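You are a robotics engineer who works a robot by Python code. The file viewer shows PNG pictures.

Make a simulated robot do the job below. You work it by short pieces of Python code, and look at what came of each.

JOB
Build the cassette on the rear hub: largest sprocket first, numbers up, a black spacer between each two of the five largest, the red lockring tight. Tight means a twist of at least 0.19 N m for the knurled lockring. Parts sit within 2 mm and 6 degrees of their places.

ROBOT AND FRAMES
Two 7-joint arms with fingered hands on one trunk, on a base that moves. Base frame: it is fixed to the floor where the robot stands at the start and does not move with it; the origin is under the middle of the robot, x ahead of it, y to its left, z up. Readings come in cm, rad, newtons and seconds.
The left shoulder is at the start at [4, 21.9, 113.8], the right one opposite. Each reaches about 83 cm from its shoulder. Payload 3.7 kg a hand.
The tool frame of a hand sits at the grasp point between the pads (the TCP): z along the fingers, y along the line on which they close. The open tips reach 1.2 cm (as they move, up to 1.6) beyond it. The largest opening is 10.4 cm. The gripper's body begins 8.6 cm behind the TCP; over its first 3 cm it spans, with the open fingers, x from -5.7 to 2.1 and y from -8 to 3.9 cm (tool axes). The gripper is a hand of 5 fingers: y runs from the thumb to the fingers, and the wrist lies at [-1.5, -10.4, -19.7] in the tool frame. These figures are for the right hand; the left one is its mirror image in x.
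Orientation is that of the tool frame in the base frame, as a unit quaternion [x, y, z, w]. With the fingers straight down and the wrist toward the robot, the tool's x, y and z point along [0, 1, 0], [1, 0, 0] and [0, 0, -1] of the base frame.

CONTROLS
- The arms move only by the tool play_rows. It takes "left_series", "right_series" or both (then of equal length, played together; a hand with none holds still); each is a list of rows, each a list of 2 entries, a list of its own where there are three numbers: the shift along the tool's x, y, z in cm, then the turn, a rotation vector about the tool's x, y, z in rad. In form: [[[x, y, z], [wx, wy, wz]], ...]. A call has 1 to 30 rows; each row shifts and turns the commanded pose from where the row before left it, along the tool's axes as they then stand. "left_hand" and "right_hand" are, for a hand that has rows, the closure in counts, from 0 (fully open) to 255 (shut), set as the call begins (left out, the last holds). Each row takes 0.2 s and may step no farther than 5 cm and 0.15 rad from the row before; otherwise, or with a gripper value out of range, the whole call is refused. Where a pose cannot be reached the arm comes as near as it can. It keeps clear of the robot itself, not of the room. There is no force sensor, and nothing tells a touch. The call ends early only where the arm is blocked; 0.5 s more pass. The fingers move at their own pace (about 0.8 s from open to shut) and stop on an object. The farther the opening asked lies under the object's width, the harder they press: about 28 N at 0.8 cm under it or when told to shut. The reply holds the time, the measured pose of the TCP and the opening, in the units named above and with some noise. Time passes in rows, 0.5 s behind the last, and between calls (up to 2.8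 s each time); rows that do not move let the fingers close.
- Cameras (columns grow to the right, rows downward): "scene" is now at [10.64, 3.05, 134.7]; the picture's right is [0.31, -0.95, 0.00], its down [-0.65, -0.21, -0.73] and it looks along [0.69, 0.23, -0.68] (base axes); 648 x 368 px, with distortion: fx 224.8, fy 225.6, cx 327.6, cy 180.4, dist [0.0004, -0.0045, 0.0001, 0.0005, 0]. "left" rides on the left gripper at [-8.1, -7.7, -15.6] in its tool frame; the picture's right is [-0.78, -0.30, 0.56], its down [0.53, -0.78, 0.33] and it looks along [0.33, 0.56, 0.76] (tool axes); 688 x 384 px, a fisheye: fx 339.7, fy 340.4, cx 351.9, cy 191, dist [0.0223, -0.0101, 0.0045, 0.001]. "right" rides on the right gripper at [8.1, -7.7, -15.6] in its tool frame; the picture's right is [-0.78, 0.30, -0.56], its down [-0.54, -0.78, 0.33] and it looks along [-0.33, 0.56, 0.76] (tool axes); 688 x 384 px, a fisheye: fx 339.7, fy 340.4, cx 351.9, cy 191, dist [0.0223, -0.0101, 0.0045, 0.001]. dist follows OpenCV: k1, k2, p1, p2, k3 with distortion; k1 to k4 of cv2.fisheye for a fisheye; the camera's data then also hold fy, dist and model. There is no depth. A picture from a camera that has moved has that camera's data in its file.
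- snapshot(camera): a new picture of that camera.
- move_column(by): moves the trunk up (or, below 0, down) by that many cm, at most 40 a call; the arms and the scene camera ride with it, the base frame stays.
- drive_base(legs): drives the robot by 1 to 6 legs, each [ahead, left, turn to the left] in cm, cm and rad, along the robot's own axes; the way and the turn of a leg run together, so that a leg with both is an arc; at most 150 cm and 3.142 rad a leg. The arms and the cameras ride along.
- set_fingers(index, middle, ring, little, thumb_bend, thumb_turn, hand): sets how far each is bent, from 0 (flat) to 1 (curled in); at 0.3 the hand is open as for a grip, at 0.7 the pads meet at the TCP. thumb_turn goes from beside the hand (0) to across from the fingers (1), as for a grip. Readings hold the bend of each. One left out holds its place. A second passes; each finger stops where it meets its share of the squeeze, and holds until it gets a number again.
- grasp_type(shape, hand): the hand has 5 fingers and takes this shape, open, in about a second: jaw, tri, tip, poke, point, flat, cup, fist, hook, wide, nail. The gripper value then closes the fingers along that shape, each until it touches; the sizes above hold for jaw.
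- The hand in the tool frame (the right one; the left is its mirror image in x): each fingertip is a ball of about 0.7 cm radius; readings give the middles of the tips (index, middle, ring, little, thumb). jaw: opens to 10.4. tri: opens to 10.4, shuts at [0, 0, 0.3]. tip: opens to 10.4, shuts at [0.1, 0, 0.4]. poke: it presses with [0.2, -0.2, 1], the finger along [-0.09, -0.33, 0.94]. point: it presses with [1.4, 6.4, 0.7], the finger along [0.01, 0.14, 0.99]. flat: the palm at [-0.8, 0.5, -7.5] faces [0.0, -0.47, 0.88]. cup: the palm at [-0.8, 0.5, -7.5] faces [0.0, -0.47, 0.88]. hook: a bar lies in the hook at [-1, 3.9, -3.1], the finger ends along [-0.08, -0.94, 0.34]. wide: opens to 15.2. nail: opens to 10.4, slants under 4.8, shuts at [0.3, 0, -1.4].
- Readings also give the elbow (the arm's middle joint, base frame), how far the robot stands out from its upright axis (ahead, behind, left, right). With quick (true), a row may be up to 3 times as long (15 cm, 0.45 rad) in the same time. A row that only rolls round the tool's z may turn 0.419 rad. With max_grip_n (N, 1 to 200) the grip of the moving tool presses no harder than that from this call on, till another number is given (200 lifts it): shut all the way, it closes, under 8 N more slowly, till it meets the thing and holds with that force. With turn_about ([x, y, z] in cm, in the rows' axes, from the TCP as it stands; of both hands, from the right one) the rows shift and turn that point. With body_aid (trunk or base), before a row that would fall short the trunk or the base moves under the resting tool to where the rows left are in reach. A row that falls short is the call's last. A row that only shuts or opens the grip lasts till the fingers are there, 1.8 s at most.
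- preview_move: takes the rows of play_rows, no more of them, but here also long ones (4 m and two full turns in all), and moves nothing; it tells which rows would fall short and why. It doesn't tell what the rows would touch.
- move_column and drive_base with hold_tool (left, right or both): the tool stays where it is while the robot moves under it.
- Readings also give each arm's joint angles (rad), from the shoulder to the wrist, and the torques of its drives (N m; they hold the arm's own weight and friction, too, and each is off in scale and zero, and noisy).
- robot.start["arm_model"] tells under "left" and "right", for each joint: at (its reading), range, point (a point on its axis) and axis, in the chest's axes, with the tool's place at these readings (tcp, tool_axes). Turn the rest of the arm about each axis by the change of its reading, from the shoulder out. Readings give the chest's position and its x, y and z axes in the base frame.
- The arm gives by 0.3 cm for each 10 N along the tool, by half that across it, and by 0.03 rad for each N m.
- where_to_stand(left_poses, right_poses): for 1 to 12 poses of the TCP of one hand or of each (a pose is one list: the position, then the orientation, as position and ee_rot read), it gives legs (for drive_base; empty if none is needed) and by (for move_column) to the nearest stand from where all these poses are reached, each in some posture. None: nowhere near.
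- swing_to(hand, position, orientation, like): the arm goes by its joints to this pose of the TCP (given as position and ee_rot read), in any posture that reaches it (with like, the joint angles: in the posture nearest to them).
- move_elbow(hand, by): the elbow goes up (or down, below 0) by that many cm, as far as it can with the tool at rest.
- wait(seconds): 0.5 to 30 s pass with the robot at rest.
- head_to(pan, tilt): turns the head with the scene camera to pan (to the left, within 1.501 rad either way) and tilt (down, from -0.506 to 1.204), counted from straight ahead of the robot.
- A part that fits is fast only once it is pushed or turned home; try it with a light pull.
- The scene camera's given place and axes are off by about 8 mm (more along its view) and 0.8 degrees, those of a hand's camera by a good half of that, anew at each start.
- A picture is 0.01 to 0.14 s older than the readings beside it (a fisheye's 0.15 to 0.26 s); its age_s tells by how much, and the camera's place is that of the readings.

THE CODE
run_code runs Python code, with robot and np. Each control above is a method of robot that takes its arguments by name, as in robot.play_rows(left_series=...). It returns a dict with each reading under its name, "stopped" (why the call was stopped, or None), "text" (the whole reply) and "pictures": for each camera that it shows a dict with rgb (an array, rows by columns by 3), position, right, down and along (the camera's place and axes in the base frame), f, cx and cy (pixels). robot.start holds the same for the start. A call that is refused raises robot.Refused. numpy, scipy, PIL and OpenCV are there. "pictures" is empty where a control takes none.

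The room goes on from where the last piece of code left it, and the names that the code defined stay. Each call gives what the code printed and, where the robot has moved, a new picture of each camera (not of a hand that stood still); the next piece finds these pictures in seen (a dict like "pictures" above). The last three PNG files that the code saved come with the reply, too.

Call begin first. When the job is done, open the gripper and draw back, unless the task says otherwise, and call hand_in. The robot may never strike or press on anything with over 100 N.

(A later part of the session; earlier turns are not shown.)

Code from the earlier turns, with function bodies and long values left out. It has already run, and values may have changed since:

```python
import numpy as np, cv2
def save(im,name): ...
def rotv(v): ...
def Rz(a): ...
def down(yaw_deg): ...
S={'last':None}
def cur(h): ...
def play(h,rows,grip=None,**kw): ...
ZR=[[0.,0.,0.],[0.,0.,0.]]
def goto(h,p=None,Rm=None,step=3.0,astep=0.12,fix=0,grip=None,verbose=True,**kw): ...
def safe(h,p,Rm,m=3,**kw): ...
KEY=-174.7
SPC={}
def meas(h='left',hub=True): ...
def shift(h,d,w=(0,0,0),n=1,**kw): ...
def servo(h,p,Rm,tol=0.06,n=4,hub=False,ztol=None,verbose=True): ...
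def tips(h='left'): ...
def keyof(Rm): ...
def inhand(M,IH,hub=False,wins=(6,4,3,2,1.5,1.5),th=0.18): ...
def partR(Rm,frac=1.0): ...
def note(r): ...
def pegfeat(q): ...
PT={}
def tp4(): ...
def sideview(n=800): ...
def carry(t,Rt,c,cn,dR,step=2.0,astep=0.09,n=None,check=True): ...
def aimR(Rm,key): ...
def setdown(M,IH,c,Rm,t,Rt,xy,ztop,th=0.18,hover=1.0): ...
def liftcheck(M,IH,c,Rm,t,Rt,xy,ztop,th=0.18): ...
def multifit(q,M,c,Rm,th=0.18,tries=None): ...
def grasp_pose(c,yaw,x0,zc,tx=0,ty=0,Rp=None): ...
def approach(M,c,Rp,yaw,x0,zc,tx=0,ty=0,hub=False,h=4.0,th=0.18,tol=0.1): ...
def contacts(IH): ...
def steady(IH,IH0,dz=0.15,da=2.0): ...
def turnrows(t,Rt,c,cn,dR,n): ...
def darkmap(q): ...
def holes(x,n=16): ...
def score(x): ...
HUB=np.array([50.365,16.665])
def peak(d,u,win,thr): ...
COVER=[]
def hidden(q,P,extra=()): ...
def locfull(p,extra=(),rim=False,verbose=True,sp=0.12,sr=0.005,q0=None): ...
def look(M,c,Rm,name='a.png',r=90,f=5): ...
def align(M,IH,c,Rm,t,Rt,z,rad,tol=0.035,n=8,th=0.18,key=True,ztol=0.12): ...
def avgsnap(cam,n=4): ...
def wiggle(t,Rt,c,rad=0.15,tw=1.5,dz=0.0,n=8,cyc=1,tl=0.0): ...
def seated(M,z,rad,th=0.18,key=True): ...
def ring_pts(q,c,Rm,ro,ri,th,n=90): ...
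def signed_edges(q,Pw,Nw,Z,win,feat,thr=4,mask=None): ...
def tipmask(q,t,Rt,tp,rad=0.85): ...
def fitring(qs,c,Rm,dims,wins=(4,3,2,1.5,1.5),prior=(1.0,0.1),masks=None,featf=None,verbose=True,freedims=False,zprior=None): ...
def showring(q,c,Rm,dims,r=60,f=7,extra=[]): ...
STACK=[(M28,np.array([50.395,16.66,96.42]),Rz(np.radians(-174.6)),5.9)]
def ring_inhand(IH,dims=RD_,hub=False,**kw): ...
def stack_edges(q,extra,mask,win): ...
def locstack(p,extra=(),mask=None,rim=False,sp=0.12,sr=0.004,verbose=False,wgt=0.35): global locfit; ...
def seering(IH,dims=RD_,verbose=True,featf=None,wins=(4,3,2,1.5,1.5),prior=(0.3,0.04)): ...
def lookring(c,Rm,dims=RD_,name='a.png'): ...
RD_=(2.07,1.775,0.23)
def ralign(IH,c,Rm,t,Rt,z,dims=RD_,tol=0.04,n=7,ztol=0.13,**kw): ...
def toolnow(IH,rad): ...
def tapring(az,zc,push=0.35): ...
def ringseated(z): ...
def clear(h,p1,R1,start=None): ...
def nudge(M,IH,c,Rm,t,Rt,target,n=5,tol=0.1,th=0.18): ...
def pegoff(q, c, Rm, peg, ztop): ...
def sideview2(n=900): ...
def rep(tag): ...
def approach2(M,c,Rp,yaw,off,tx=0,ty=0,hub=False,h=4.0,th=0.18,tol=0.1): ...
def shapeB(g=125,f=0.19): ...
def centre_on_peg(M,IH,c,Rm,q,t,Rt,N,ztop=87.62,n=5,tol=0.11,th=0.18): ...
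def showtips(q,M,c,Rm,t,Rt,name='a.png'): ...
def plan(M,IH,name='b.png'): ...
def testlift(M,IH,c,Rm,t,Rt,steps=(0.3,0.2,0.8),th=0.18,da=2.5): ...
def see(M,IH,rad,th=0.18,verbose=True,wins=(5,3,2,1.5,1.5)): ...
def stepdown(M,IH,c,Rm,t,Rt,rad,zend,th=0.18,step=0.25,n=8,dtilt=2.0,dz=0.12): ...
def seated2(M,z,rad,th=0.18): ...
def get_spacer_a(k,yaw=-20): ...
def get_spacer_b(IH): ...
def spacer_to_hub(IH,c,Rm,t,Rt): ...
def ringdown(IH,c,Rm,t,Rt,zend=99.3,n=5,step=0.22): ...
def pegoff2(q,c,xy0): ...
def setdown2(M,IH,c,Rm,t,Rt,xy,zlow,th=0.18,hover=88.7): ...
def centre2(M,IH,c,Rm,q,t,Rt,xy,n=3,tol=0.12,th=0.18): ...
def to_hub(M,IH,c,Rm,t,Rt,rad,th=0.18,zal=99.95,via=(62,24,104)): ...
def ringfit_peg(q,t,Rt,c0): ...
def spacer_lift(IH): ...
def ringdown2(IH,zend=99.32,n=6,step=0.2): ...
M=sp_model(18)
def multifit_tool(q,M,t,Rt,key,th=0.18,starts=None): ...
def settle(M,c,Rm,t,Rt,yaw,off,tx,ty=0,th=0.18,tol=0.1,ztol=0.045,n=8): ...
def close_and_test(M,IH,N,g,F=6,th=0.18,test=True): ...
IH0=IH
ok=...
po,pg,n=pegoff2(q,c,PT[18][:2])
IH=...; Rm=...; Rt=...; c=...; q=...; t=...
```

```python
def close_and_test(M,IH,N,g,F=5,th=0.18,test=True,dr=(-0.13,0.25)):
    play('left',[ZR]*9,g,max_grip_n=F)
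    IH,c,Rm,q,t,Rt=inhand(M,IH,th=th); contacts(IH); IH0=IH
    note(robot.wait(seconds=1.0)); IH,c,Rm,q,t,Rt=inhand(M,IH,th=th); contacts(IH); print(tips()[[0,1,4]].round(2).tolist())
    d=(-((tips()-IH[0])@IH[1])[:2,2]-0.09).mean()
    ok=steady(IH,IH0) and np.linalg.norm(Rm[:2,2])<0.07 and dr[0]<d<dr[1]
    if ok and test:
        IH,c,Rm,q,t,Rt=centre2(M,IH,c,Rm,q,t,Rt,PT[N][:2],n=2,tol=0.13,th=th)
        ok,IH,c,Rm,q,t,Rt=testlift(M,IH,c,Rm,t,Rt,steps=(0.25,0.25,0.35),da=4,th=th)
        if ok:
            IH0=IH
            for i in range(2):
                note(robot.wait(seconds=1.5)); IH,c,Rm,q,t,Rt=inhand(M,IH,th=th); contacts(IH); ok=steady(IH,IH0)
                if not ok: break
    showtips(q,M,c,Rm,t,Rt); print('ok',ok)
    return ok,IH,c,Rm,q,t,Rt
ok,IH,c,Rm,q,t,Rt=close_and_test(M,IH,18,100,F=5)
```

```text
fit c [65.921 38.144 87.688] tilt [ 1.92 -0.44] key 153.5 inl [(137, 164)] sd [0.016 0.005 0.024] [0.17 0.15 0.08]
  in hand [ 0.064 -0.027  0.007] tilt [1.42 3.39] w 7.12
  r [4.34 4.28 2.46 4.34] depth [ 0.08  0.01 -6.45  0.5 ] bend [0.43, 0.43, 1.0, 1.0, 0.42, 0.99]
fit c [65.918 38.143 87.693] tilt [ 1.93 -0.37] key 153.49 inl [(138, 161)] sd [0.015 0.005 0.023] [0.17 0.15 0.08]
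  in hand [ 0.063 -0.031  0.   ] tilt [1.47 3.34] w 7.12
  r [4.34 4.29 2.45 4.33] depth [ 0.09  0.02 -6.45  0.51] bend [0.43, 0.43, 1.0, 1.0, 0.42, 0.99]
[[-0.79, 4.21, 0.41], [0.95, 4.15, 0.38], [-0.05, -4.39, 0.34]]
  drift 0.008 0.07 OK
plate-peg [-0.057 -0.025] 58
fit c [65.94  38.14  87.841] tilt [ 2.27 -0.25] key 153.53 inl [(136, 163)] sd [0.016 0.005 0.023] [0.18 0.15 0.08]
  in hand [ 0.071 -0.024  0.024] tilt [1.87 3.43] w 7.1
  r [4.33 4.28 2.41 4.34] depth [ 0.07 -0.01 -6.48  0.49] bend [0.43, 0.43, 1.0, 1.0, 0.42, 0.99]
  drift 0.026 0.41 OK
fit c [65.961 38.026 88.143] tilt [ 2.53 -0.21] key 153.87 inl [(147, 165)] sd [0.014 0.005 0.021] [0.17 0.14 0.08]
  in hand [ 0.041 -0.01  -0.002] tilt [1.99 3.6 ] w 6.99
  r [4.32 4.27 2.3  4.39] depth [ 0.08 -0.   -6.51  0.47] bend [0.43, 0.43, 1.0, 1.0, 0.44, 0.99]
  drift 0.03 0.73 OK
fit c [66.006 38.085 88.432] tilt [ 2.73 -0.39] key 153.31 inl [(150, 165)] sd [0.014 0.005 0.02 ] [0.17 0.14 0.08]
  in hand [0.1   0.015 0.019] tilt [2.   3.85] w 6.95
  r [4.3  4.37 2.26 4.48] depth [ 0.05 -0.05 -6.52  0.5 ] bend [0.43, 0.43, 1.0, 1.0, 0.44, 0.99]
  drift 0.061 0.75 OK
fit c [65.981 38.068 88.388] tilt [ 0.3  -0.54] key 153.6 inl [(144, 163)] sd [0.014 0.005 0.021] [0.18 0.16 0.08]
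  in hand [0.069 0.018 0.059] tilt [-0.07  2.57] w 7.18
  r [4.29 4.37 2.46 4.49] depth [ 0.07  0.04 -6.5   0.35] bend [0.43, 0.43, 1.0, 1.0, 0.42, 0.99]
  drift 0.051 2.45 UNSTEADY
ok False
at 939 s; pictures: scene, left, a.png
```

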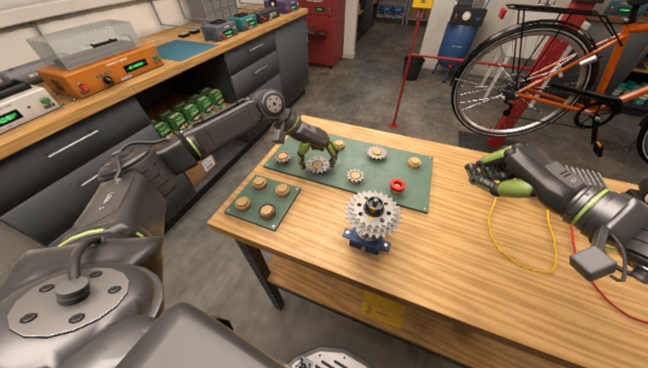

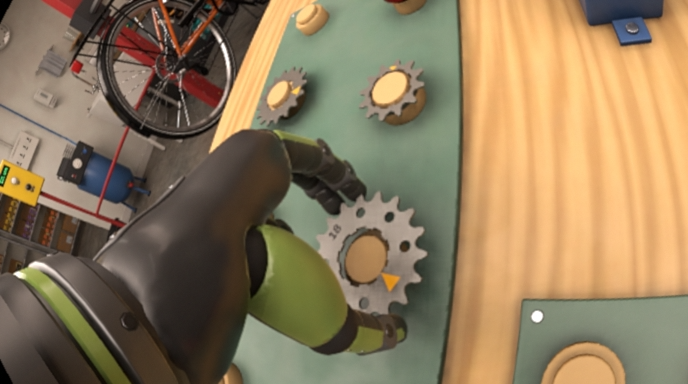

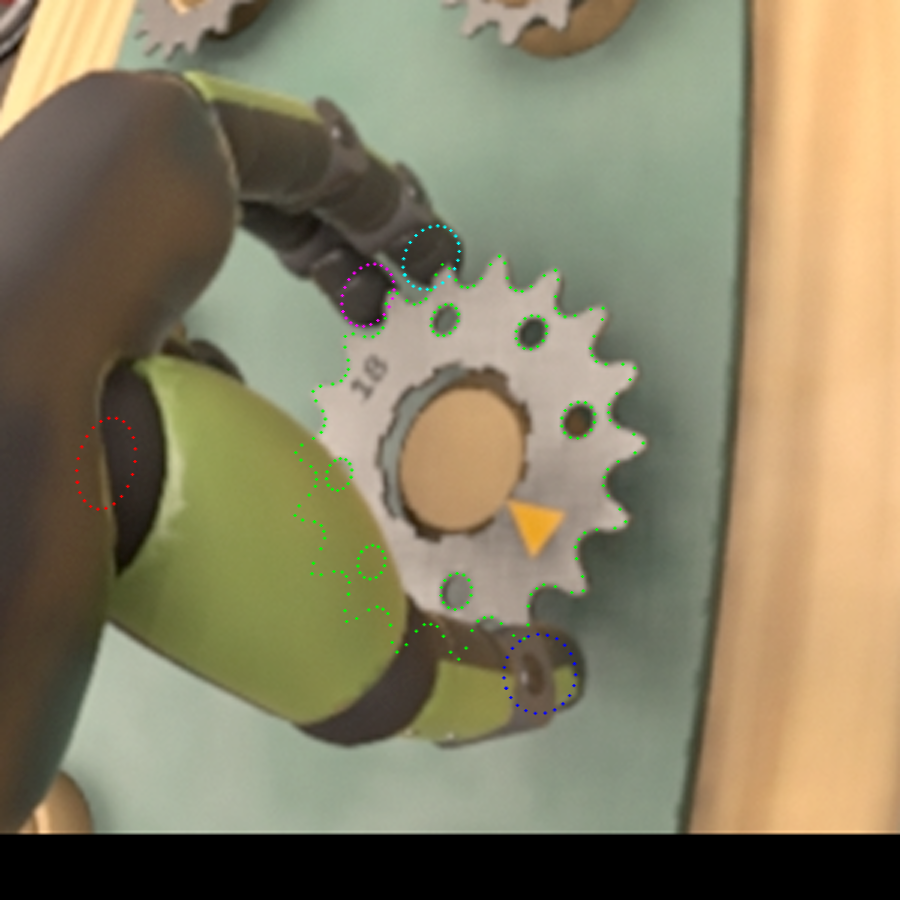

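```python
IH0=IH
for i in range(5):
    note(robot.wait(seconds=1.2)); IH,c,Rm,q,t,Rt=inhand(M,IH); contacts(IH); ok=steady(IH,IH0,da=2.5)
    if not ok: break
```

```text
fit c [65.979 38.065 88.411] tilt [ 0.34 -0.62] key 153.61 inl [(140, 162)] sd [0.014 0.005 0.02 ] [0.17 0.15 0.08]
  in hand [0.069 0.017 0.058] tilt [-0.08  2.68] w 7.18
  r [4.29 4.37 2.47 4.49] depth [ 0.06  0.03 -6.5   0.36] bend [0.43, 0.43, 1.0, 1.0, 0.42, 0.99]
  drift 0.001 0.11 OK
fit c [65.989 38.067 88.365] tilt [ 0.3 -0.7] key 153.63 inl [(143, 164)] sd [0.015 0.005 0.022] [0.19 0.17 0.08]
  in hand [0.069 0.016 0.056] tilt [-0.05  2.71] w 7.18
  r [4.29 4.37 2.46 4.49] depth [ 0.06  0.03 -6.5   0.37] bend [0.43, 0.43, 1.0, 1.0, 0.42, 0.99]
  drift 0.003 0.14 OK
fit c [65.977 38.069 88.393] tilt [ 0.41 -0.7 ] key 153.65 inl [(148, 163)] sd [0.014 0.005 0.021] [0.17 0.16 0.08]
  in hand [0.068 0.013 0.052] tilt [-0.07  2.76] w 7.18
  r [4.3  4.38 2.47 4.49] depth [ 0.06  0.03 -6.49  0.37] bend [0.43, 0.43, 1.0, 1.0, 0.42, 0.99]
  drift 0.008 0.2 OK
fit c [65.983 38.067 88.394] tilt [ 0.32 -0.63] key 153.56 inl [(142, 162)] sd [0.014 0.005 0.021] [0.18 0.17 0.08]
  in hand [0.07  0.019 0.059] tilt [-0.11  2.66] w 7.14
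  r [4.29 4.35 2.47 4.49] depth [ 0.07  0.04 -6.5   0.36] bend [0.43, 0.43, 1.0, 1.0, 0.42, 0.99]
  drift 0.002 0.1 OK
fit c [65.982 38.066 88.442] tilt [ 1.02 -1.03] key 153.07 inl [(142, 164)] sd [0.014 0.005 0.022] [0.17 0.15 0.08]
  in hand [0.071 0.021 0.008] tilt [0.23 3.39] w 6.99
  r [4.29 4.35 2.46 4.19] depth [ 0.07  0.04 -6.45  0.47] bend [0.43, 0.43, 1.0, 1.0, 0.44, 0.99]
  drift 0.051 1.02 OK
at 945 s; pictures: scene
```

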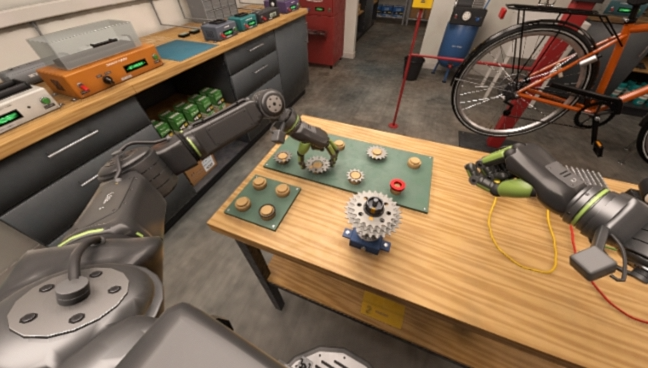

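```python
IHg=IH
IH,c,Rm,t,Rt=to_hub(M,IH,c,Rm,t,Rt,4.0,via=(58,25,103.5))
look(M,c,Rm); contacts(IH)
```

```text
fit c [63.96  36.497 92.823] tilt [0.17 0.6 ] key 153.67 inl [(131, 164)] sd [0.018 0.007 0.026] [0.22 0.19 0.1 ]
  in hand [0.073 0.031 0.087] tilt [0.95 2.97] w 7.15
  drift 0.08 1.01 OK
fit c [ 58.179  25.094 104.09 ] tilt [0.6  0.81] key -174.91 inl [(89, 150)] sd [0.02  0.007 0.028] [0.21 0.2  0.11]
  in hand [ 0.043 -0.016  0.015] tilt [1.61 3.09] w 7.14
  drift 0.047 1.45 OK
off [-0.101 -0.02 ] z 101.91 tilt [0.1 1. ] dkey 0.4 | in hand [ 0.04 -0.    0.02] [1.2 3.2] inl [102, 169]
  drift 0.041 1.12 OK
off [-0.034 -0.048] z 100.97 tilt [ 0.1 -0.3] dkey 0.3 | in hand [ 0.03 -0.   -0.03] [1.2 3.3] inl [109, 173]
  drift 0.058 1.05 OK
off [-0.052  0.086] z 100.22 tilt [-0.1 -0. ] dkey -0.1 | in hand [ 0.03 -0.01 -0.02] [1.2 3.5] inl [112, 175]
  drift 0.058 1.09 OK
off [-0.001 -0.122] z 100.09 tilt [-1.  -1.5] dkey -0.4 | in hand [-0.02  0.   -0.08] [-0.5  3.2] inl [108, 168]
off [-0.031 -0.057] z 99.89 tilt [-0.6 -1.1] dkey 0.0 | in hand [ 0.01  0.04 -0.05] [-1.7  3.2] inl [102, 175]
off [0.016 0.074] z 99.94 tilt [0.6 0.8] dkey 0.2 | in hand [ 0.    0.03 -0.02] [-0.7  3.1] inl [109, 179]
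off [-0.033 -0.   ] z 99.95 tilt [0.6 1.3] dkey -0.3 | in hand [ 0.   -0.01 -0.05] [0.2 3.2] inl [119, 185]
off [-0.026 -0.059] z 99.95 tilt [0.2 1. ] dkey -0.4 | in hand [ 0.   -0.05 -0.07] [1.1 2.8] inl [96, 182]
off [0.1   0.058] z 99.97 tilt [-0.2 -0.9] dkey 0.3 | in hand [-0.01 -0.04 -0.09] [0.5 3.1] inl [98, 179]
off [0.11  0.065] z 99.91 tilt [-0.6 -0.9] dkey 0.3 | in hand [ 0.01  0.01 -0.01] [-0.5  3. ] inl [101, 185]
  r [4.32 4.32 2.57 4.33] depth [-0.    0.02 -6.41  0.44] bend [0.43, 0.43, 1.0, 1.0, 0.42, 0.99]
at 956 s; pictures: scene, left, a.png
```

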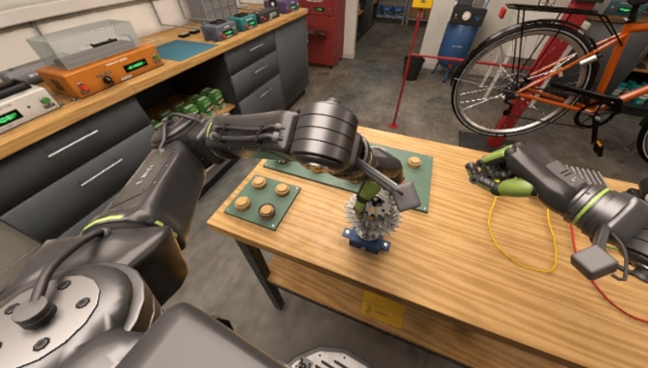

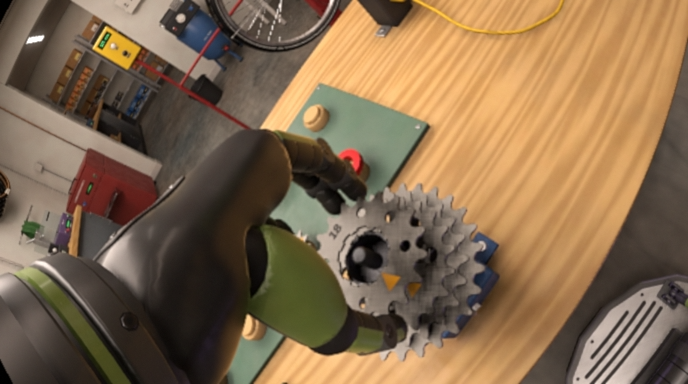

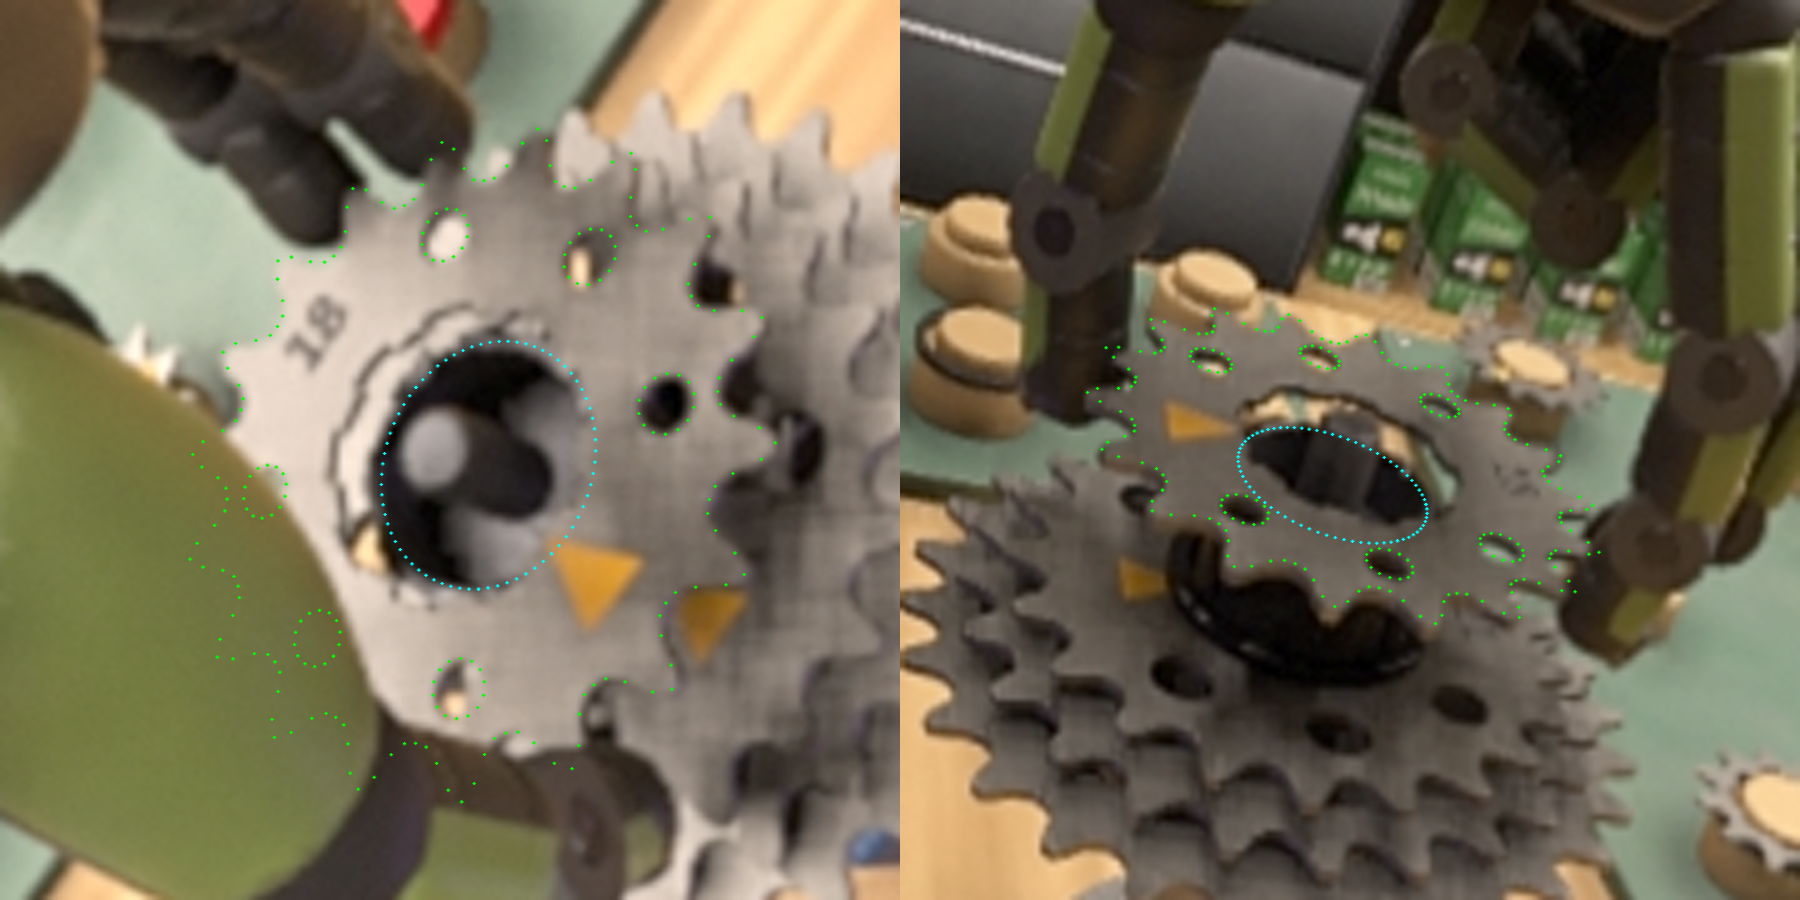

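```python
def stepdown(M,IH,c,Rm,t,Rt,rad,zend,th=0.18,step=0.2,n=10,dtilt=3.0,dz=0.22,zgate=(99.5,99.95),gate=0.07):
    IH0=IH
    for i in range(n):
        if c[2]<zend: return True,IH,c,Rm,t,Rt
        e=HUB-c[:2]; d=np.linalg.norm(e); s=step
        if zgate[0]<c[2]<zgate[1] and d>gate: s=0.03
        carry(t,Rt,c,np.r_[c[:2]+e*(d>0.025)*0.85,c[2]-s],np.eye(3),n=1); IH,c,Rm,t,Rt=see(M,IH,rad,th)
        a=np.degrees(np.linalg.norm(IH[1][:,2]-IH0[1][:,2]))
        if a>dtilt or IH[0][2]-IH0[0][2]<-dz or S['inl'][1]<60: print('contact',round(a,1),(IH[0]-IH0[0]).round(2)); break
    return c[2]<zend,IH,c,Rm,t,Rt
ok,IH,c,Rm,t,Rt=stepdown(M,IH,c,Rm,t,Rt,4.0,99.05)
look(M,c,Rm); contacts(IH)
```

```text
off [-0.024 -0.117] z 99.91 tilt [-0.3 -0.3] dkey 0.2 | in hand [ 0.   -0.   -0.04] [0.1 3.2] inl [106, 173]
off [-0.1   -0.073] z 99.90 tilt [-0.2 -0.4] dkey 0.2 | in hand [-0.02 -0.02 -0.08] [0.1 3.3] inl [114, 169]
off [-0.055  0.116] z 99.76 tilt [0.3 1. ] dkey 0.5 | in hand [ 0.02 -0.    0.01] [1.5 3.2] inl [121, 176]
off [-0.022  0.12 ] z 99.69 tilt [1.  3.4] dkey 0.6 | in hand [0.02 0.01 0.09] [3.9 2.9] inl [119, 181]
contact 4.4 [ 0.01 -0.    0.1 ]
  r [4.32 4.37 2.09 4.43] depth [-0.02 -0.06 -6.67  0.43] bend [0.43, 0.43, 1.0, 1.0, 0.41, 0.98]
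at 958 s; pictures: scene, left, a.png
```

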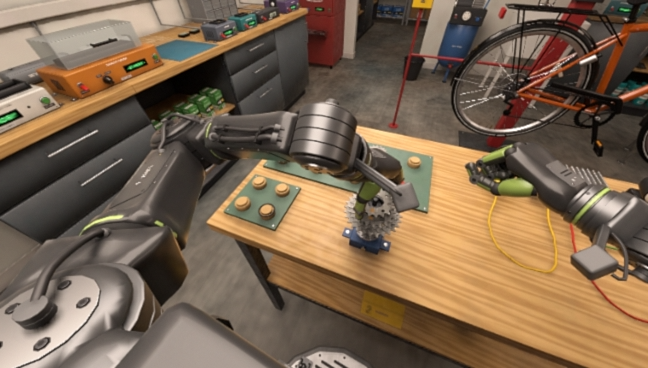

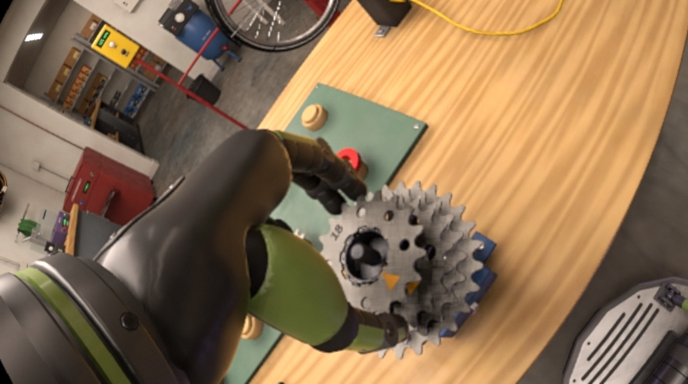

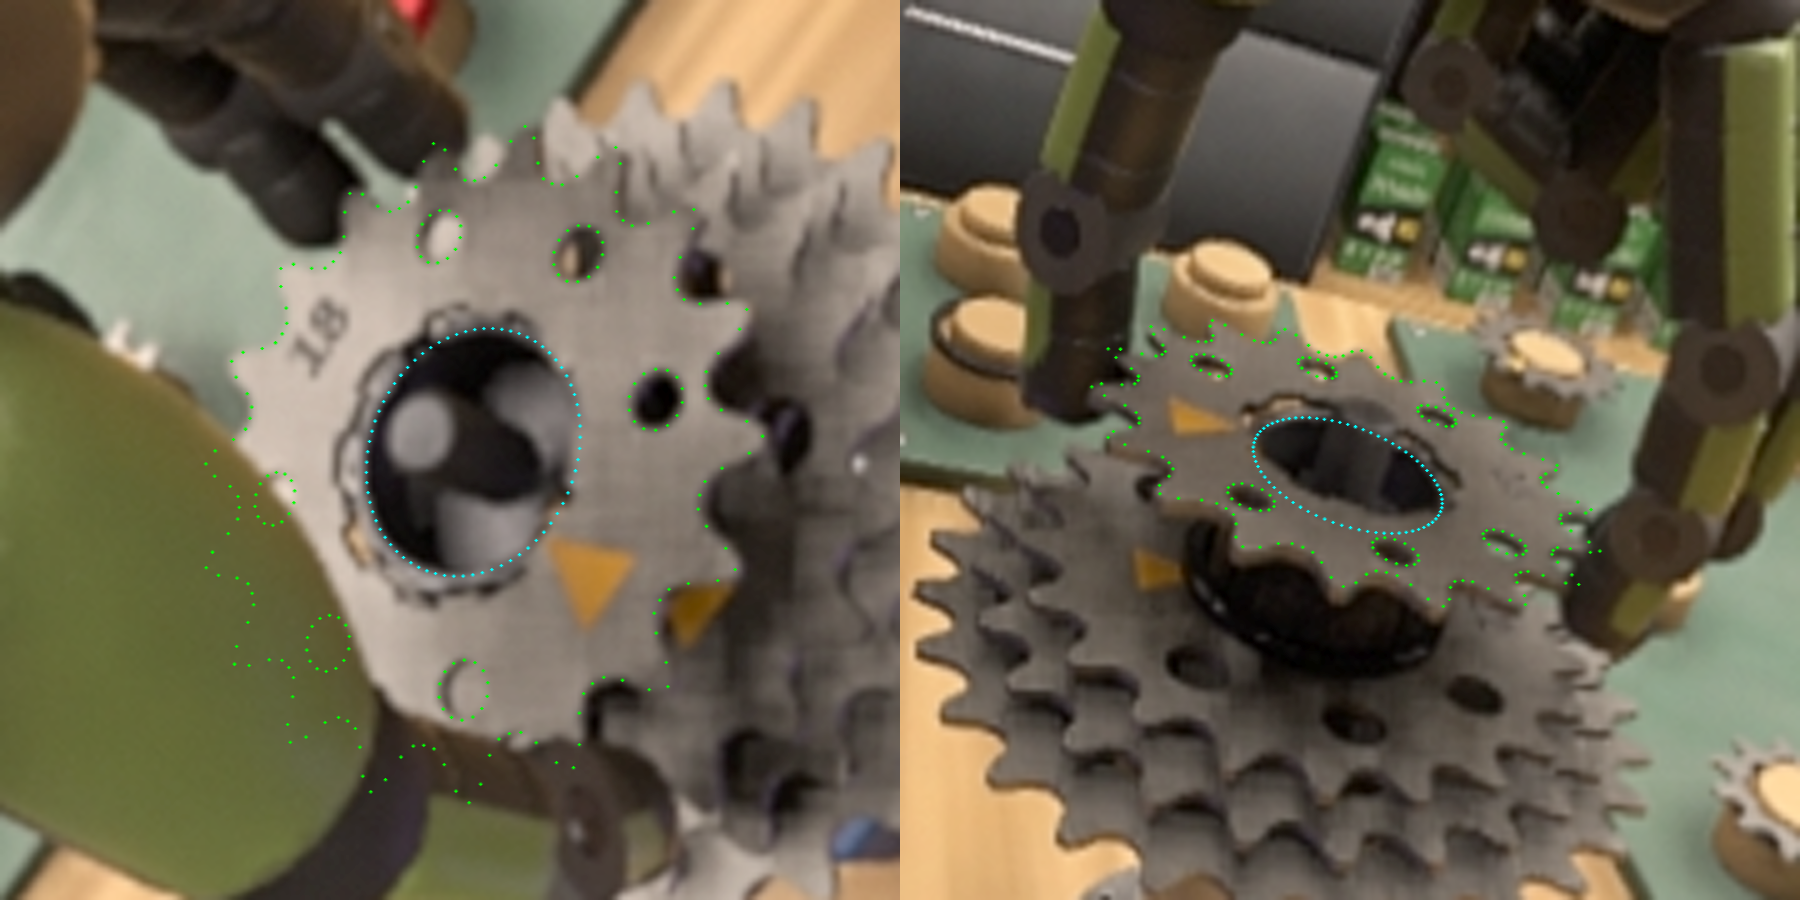

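```python
carry(t,Rt,c,np.r_[HUB+[0,0.02],c[2]-0.05],aimR(Rm,KEY) if False else partR(Rm,0.6),n=2); IH,c,Rm,t,Rt=see(M,IH,4.0)
ok,IH,c,Rm,t,Rt=stepdown(M,IH,c,Rm,t,Rt,4.0,99.05,n=7,dtilt=4,zgate=(99.6,99.95))
look(M,c,Rm); contacts(IH)
```

```text
off [ 0.077 -0.153] z 99.69 tilt [0.1 0.2] dkey 0.7 | in hand [-0.01 -0.02  0.  ] [2.8 3.1] inl [120, 183]
off [ 0.06  -0.156] z 99.69 tilt [0.2 0.3] dkey 0.7 | in hand [-0.01 -0.02  0.01] [3.  3.1] inl [124, 185]
off [ 0.019 -0.029] z 99.63 tilt [0.3 0.6] dkey 0.7 | in hand [-0.02 -0.02 -0.01] [3.2 3.1] inl [106, 182]
off [-0.01  0.03] z 99.39 tilt [0.3 0.7] dkey 0.6 | in hand [-0.02  0.01  0.03] [3.3 3. ] inl [111, 176]
off [-0.01   0.035] z 99.34 tilt [0.8 0.3] dkey 0.2 | in hand [-0.02  0.   -0.03] [3.2 3.7] inl [114, 166]
off [-0.022  0.039] z 99.08 tilt [1.  1.6] dkey 0.3 | in hand [ 0.02  0.02 -0.02] [4.6 3.3] inl [118, 169]
off [-0.028  0.035] z 98.87 tilt [1.2 1.5] dkey 0.3 | in hand [ 0.04  0.03 -0.02] [4.5 3.4] inl [126, 165]
  r [4.31 4.36 2.05 4.33] depth [ 0.05  0.   -6.58  0.52] bend [0.43, 0.42, 1.0, 1.0, 0.42, 0.99]
at 962 s; pictures: scene, left, a.png
```

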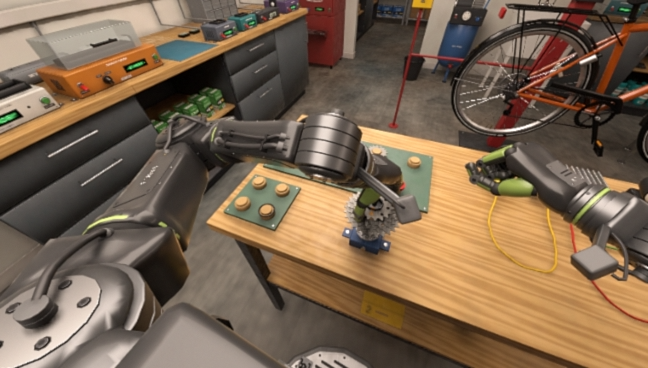

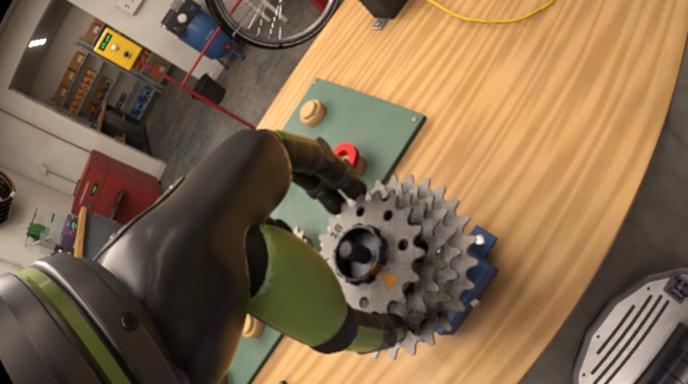

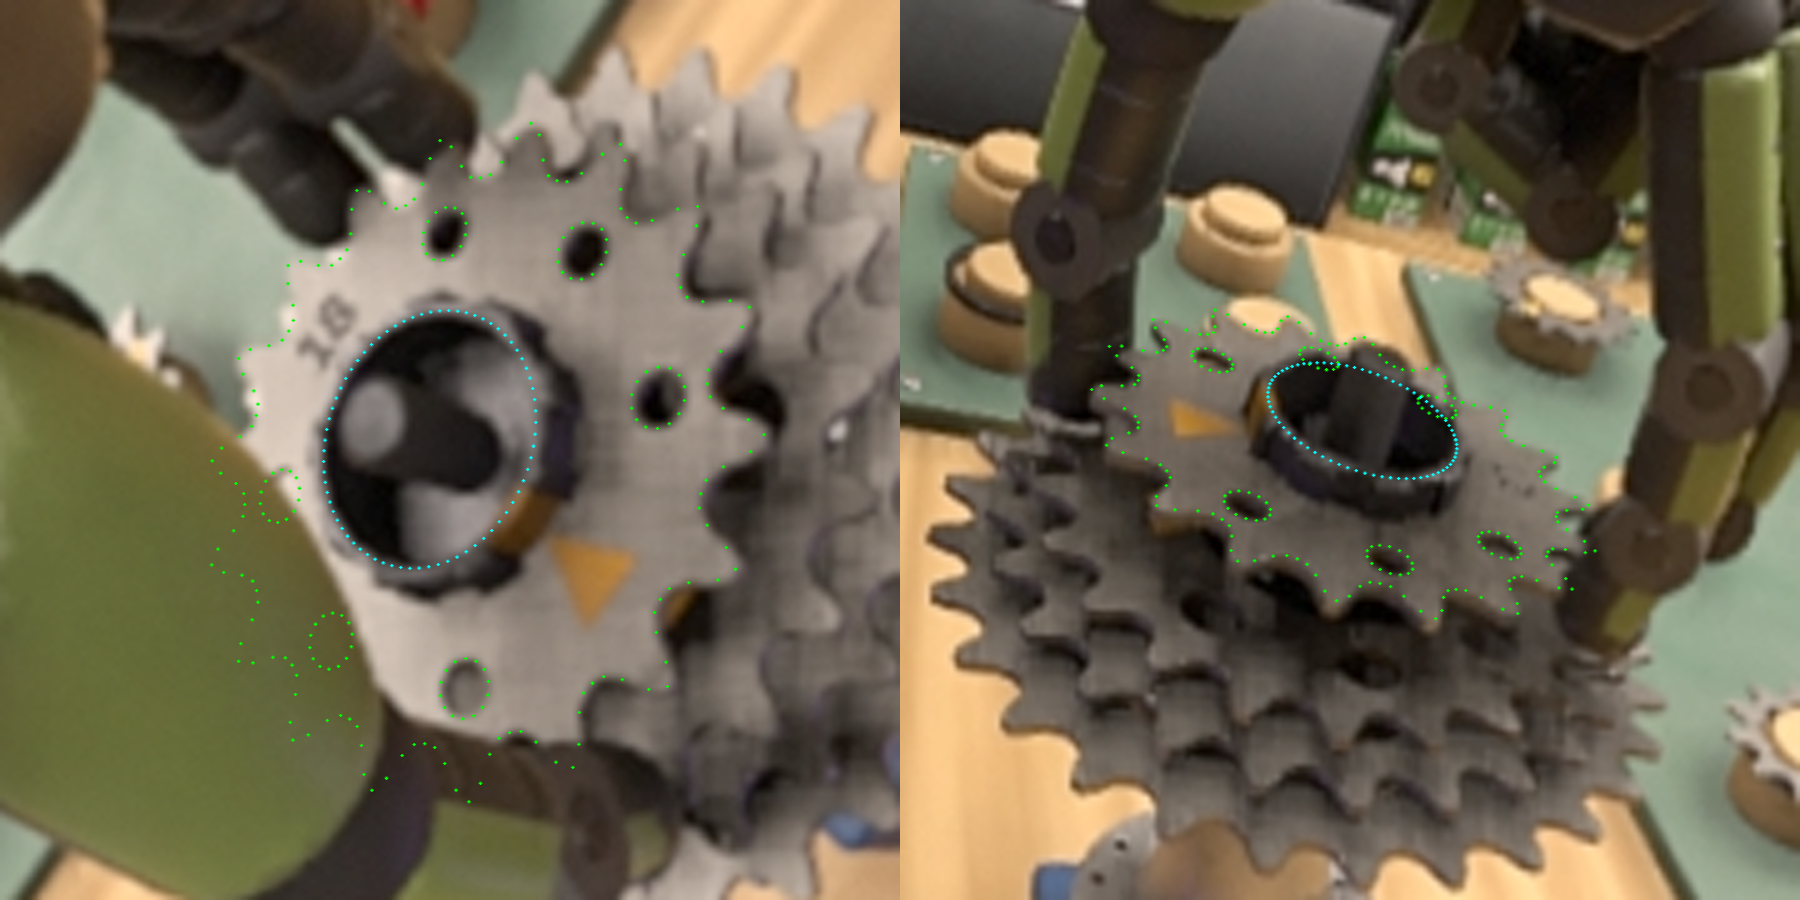

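```python
play('left',[ZR]*5,25,max_grip_n=30)
p,Rc=cur('left'); goto('left',p+[0,0,4],Rc,step=1.5,verbose=False)
c,Rm=seated2(M,97.93,3.95); print('off',c[:2]-HUB); look(M,c,Rm)
```

```text
fit c [50.406 16.666 97.978] tilt [-0.14  0.3 ] key -175.06 inl [(135, 207), (140, 188)] sd [0.004 0.005 0.005] [0.09 0.11 0.08]
off [0.041 0.001]
at 965 s; pictures: scene, left, a.png
```

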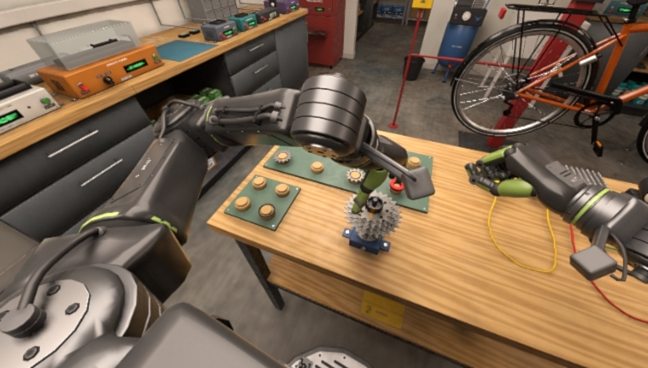

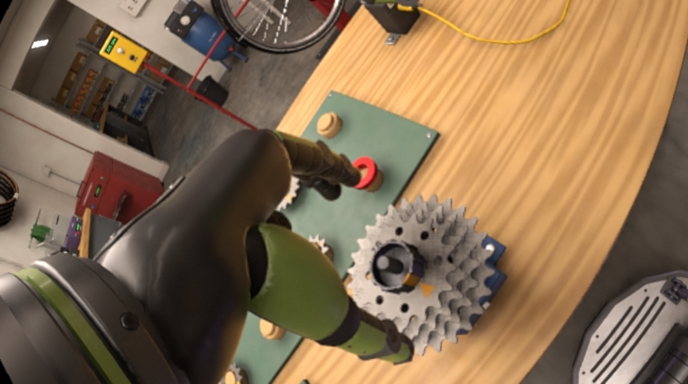

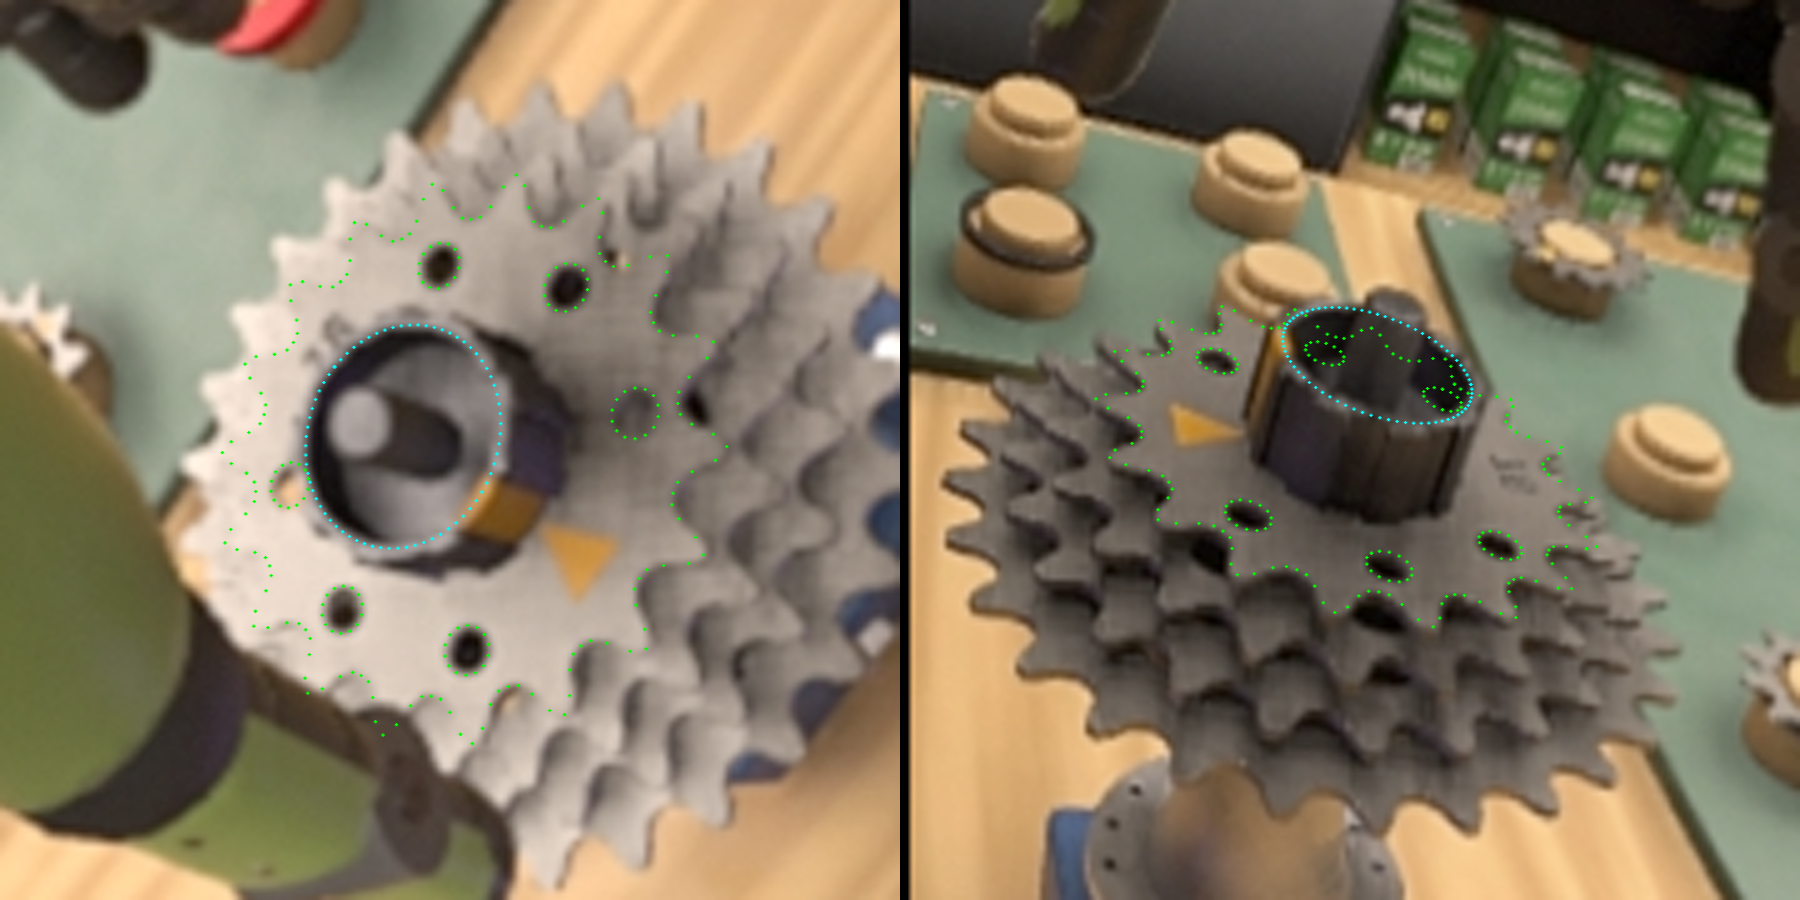

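```python
STACK.append((M,np.r_[HUB+[0.03,0.0],97.96],Rz(np.radians(-175.0)),4.0)); COVER.append((np.r_[HUB,97.96],4.0))
p,Rc=cur('left'); goto('left',np.r_[p[:2],105.5],Rc,step=1.5,verbose=False)
play('left',[ZR]*4,116,max_grip_n=30)
cs=SPC['s4']['c']; yaw=-15; Rg=down(yaw)@rotv(np.radians([-1.5,0,0]))
assert safe('left',[51,31,104],down(yaw),m=1.0) is not None
assert safe('left',np.r_[cs[:2],93],Rg,m=1.0) is not None
t,Rt,q=servo('left',np.r_[cs[:2],90.5],Rg,0.15)
c,Rm=ringfit_peg(q,t,Rt,cs); print('ring moved',c-cs)
t,Rt,q=servo('left',np.r_[c[:2],88.6],Rg,0.15)
t,Rt,q=servo('left',np.r_[c[:2],87.98],Rg,0.1,n=7,ztol=0.045)
IH=(Rt.T@(c-t),Rt.T); IH,c,Rm,q,t,Rt=ring_inhand(IH,zprior=0.02,prior=(1,0.01))
if abs(t[2]-87.98)<0.06:
    play('left',[ZR]*8,165,max_grip_n=5)
    IH,c,Rm,q,t,Rt=ring_inhand(IH,zprior=0.05,prior=(1,0.04))
save(showring(q,c,Rm,RD_,r=70,f=6),'a.png'); print(S['last']['left_joint angles'])
```

```text
left at [ 51.09  31.2  103.9 ] err [ 0.09  0.2  -0.1 ] [-0.006 -0.002 -0.002] q [ 1.311  1.19  -0.855  2.328  1.351 -1.536  0.798] w 5.58
left at [45.52 41.75 93.17] err [-0.032 -0.066  0.17 ] [ 0.004  0.006 -0.002] q [ 0.953  1.843 -1.086  2.428  1.272 -0.77   0.511] w 5.58
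servo 2 at [45.563 41.907 90.469] err [ 0.011  0.091 -0.031] [-0.002 -0.005  0.005]
ring c [45.519 41.836 87.753] tilt [-0.2 -0. ] inl [(143, 179)] sd [0.009 0.006 0.017] [0.28 0.22] 
ring moved [-0.032  0.02   0.003]
servo 2 at [45.527 41.716 88.522] err [ 0.008 -0.12  -0.078] [ 0.003  0.    -0.004]
servo 7 at [45.501 41.784 88.079] err [-0.018 -0.052  0.099] [-0.    -0.001  0.001]
ring c [45.564 41.816 87.729] tilt [-0.2  0.5] inl [(99, 180)] sd [0.011 0.006 0.018] [0.27 0.24] 
  in hand [0.046 0.041 0.352] tilt [0.4 1.2] w 5.58 [[-0.89, 3.55, 0.41], [0.79, 3.52, 0.39], [0.07, -3.6, 0.33]]
[0.874, 1.787, -1.225, 2.396, 1.004, -0.648, 0.646]
at 978 s; pictures: scene, left, a.png
```

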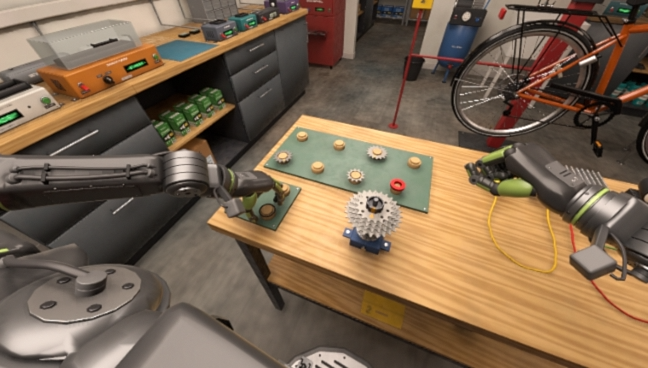

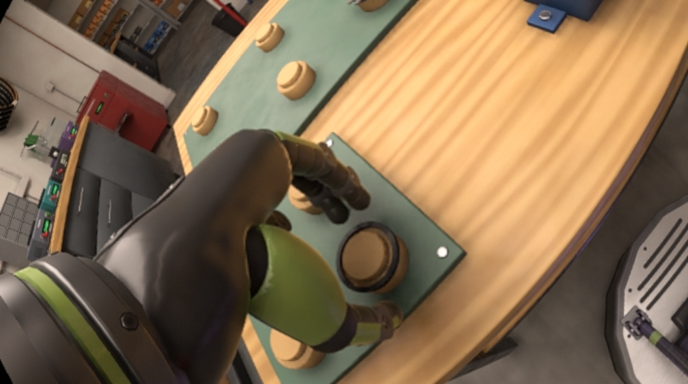

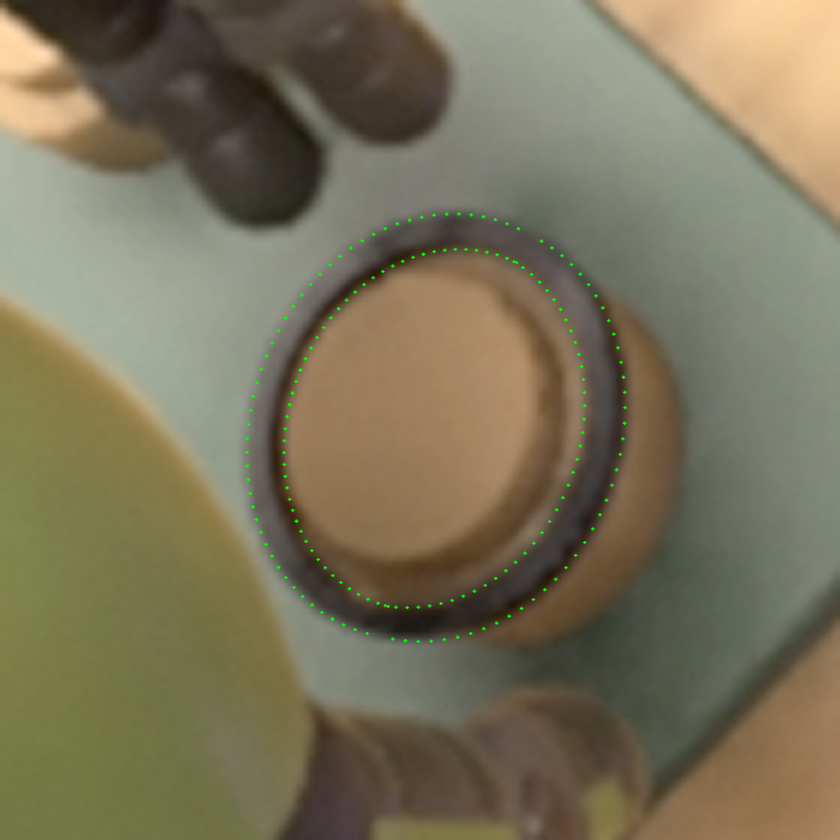

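```python
for i in range(4):
    shift('left',np.r_[(c-t)[:2]*0.7,(88.0-t[2])*0.7],n=1); (t,Rt),_,q=meas('left',False); print(t)
    if 87.93<t[2]<88.06 and np.linalg.norm((c-t)[:2])<0.13: break
if 87.92<t[2]<88.09:
    IH=(Rt.T@(c-t),Rt.T)
    play('left',[ZR]*8,165,max_grip_n=5)
    IH,c,Rm,q,t,Rt=ring_inhand(IH,zprior=0.05,prior=(1,0.04))
    save(showring(q,c,Rm,RD_,r=70,f=6),'a.png')
    if S['last']['left_width']>3.45 and S['inl'][0]>70: IH,c,Rm,q,t,Rt=spacer_lift(IH)
```

```text
[45.547 41.856 88.021]
ring c [45.558 41.924 87.584] tilt [-3.6  0.4] inl [(91, 149)] sd [0.015 0.01  0.028] [0.34 0.31] 
  in hand [ 0.093 -0.029  0.352] tilt [-0.4 -2.3] w 3.55 [[-0.93, 2.34, 0.47], [0.86, 2.49, 0.42], [0.0, -2.92, 0.3]]
ring c [45.574 41.902 87.691] tilt [-2.5  0.4] inl [(108, 144)] sd [0.015 0.009 0.028] [0.38 0.3 ] 
  in hand [ 0.11  -0.024  0.454] tilt [-0.2 -1.2] w 3.55 [[-0.93, 2.34, 0.47], [0.86, 2.49, 0.42], [0.0, -2.92, 0.3]]
ring c [45.502 41.954 88.077] tilt [-3.1  2. ] inl [(76, 136)] sd [0.018 0.012 0.032] [0.4  0.33] 
  in hand [ 0.141 -0.005  0.45 ] tilt [ 1.2 -2.2] w 3.55 [[-0.93, 2.34, 0.47], [0.86, 2.49, 0.42], [0.0, -2.92, 0.3]]
ring c [45.536 42.038 89.373] tilt [-4.1  0.7] inl [(82, 151)] sd [0.016 0.009 0.027] [0.35 0.27] 
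  in hand [ 0.121 -0.019  0.458] tilt [-0.3 -2.7] w 3.55 [[-0.93, 2.34, 0.47], [0.86, 2.49, 0.42], [0.0, -2.92, 0.3]]
at 985 s; pictures: scene, left, a.png
```

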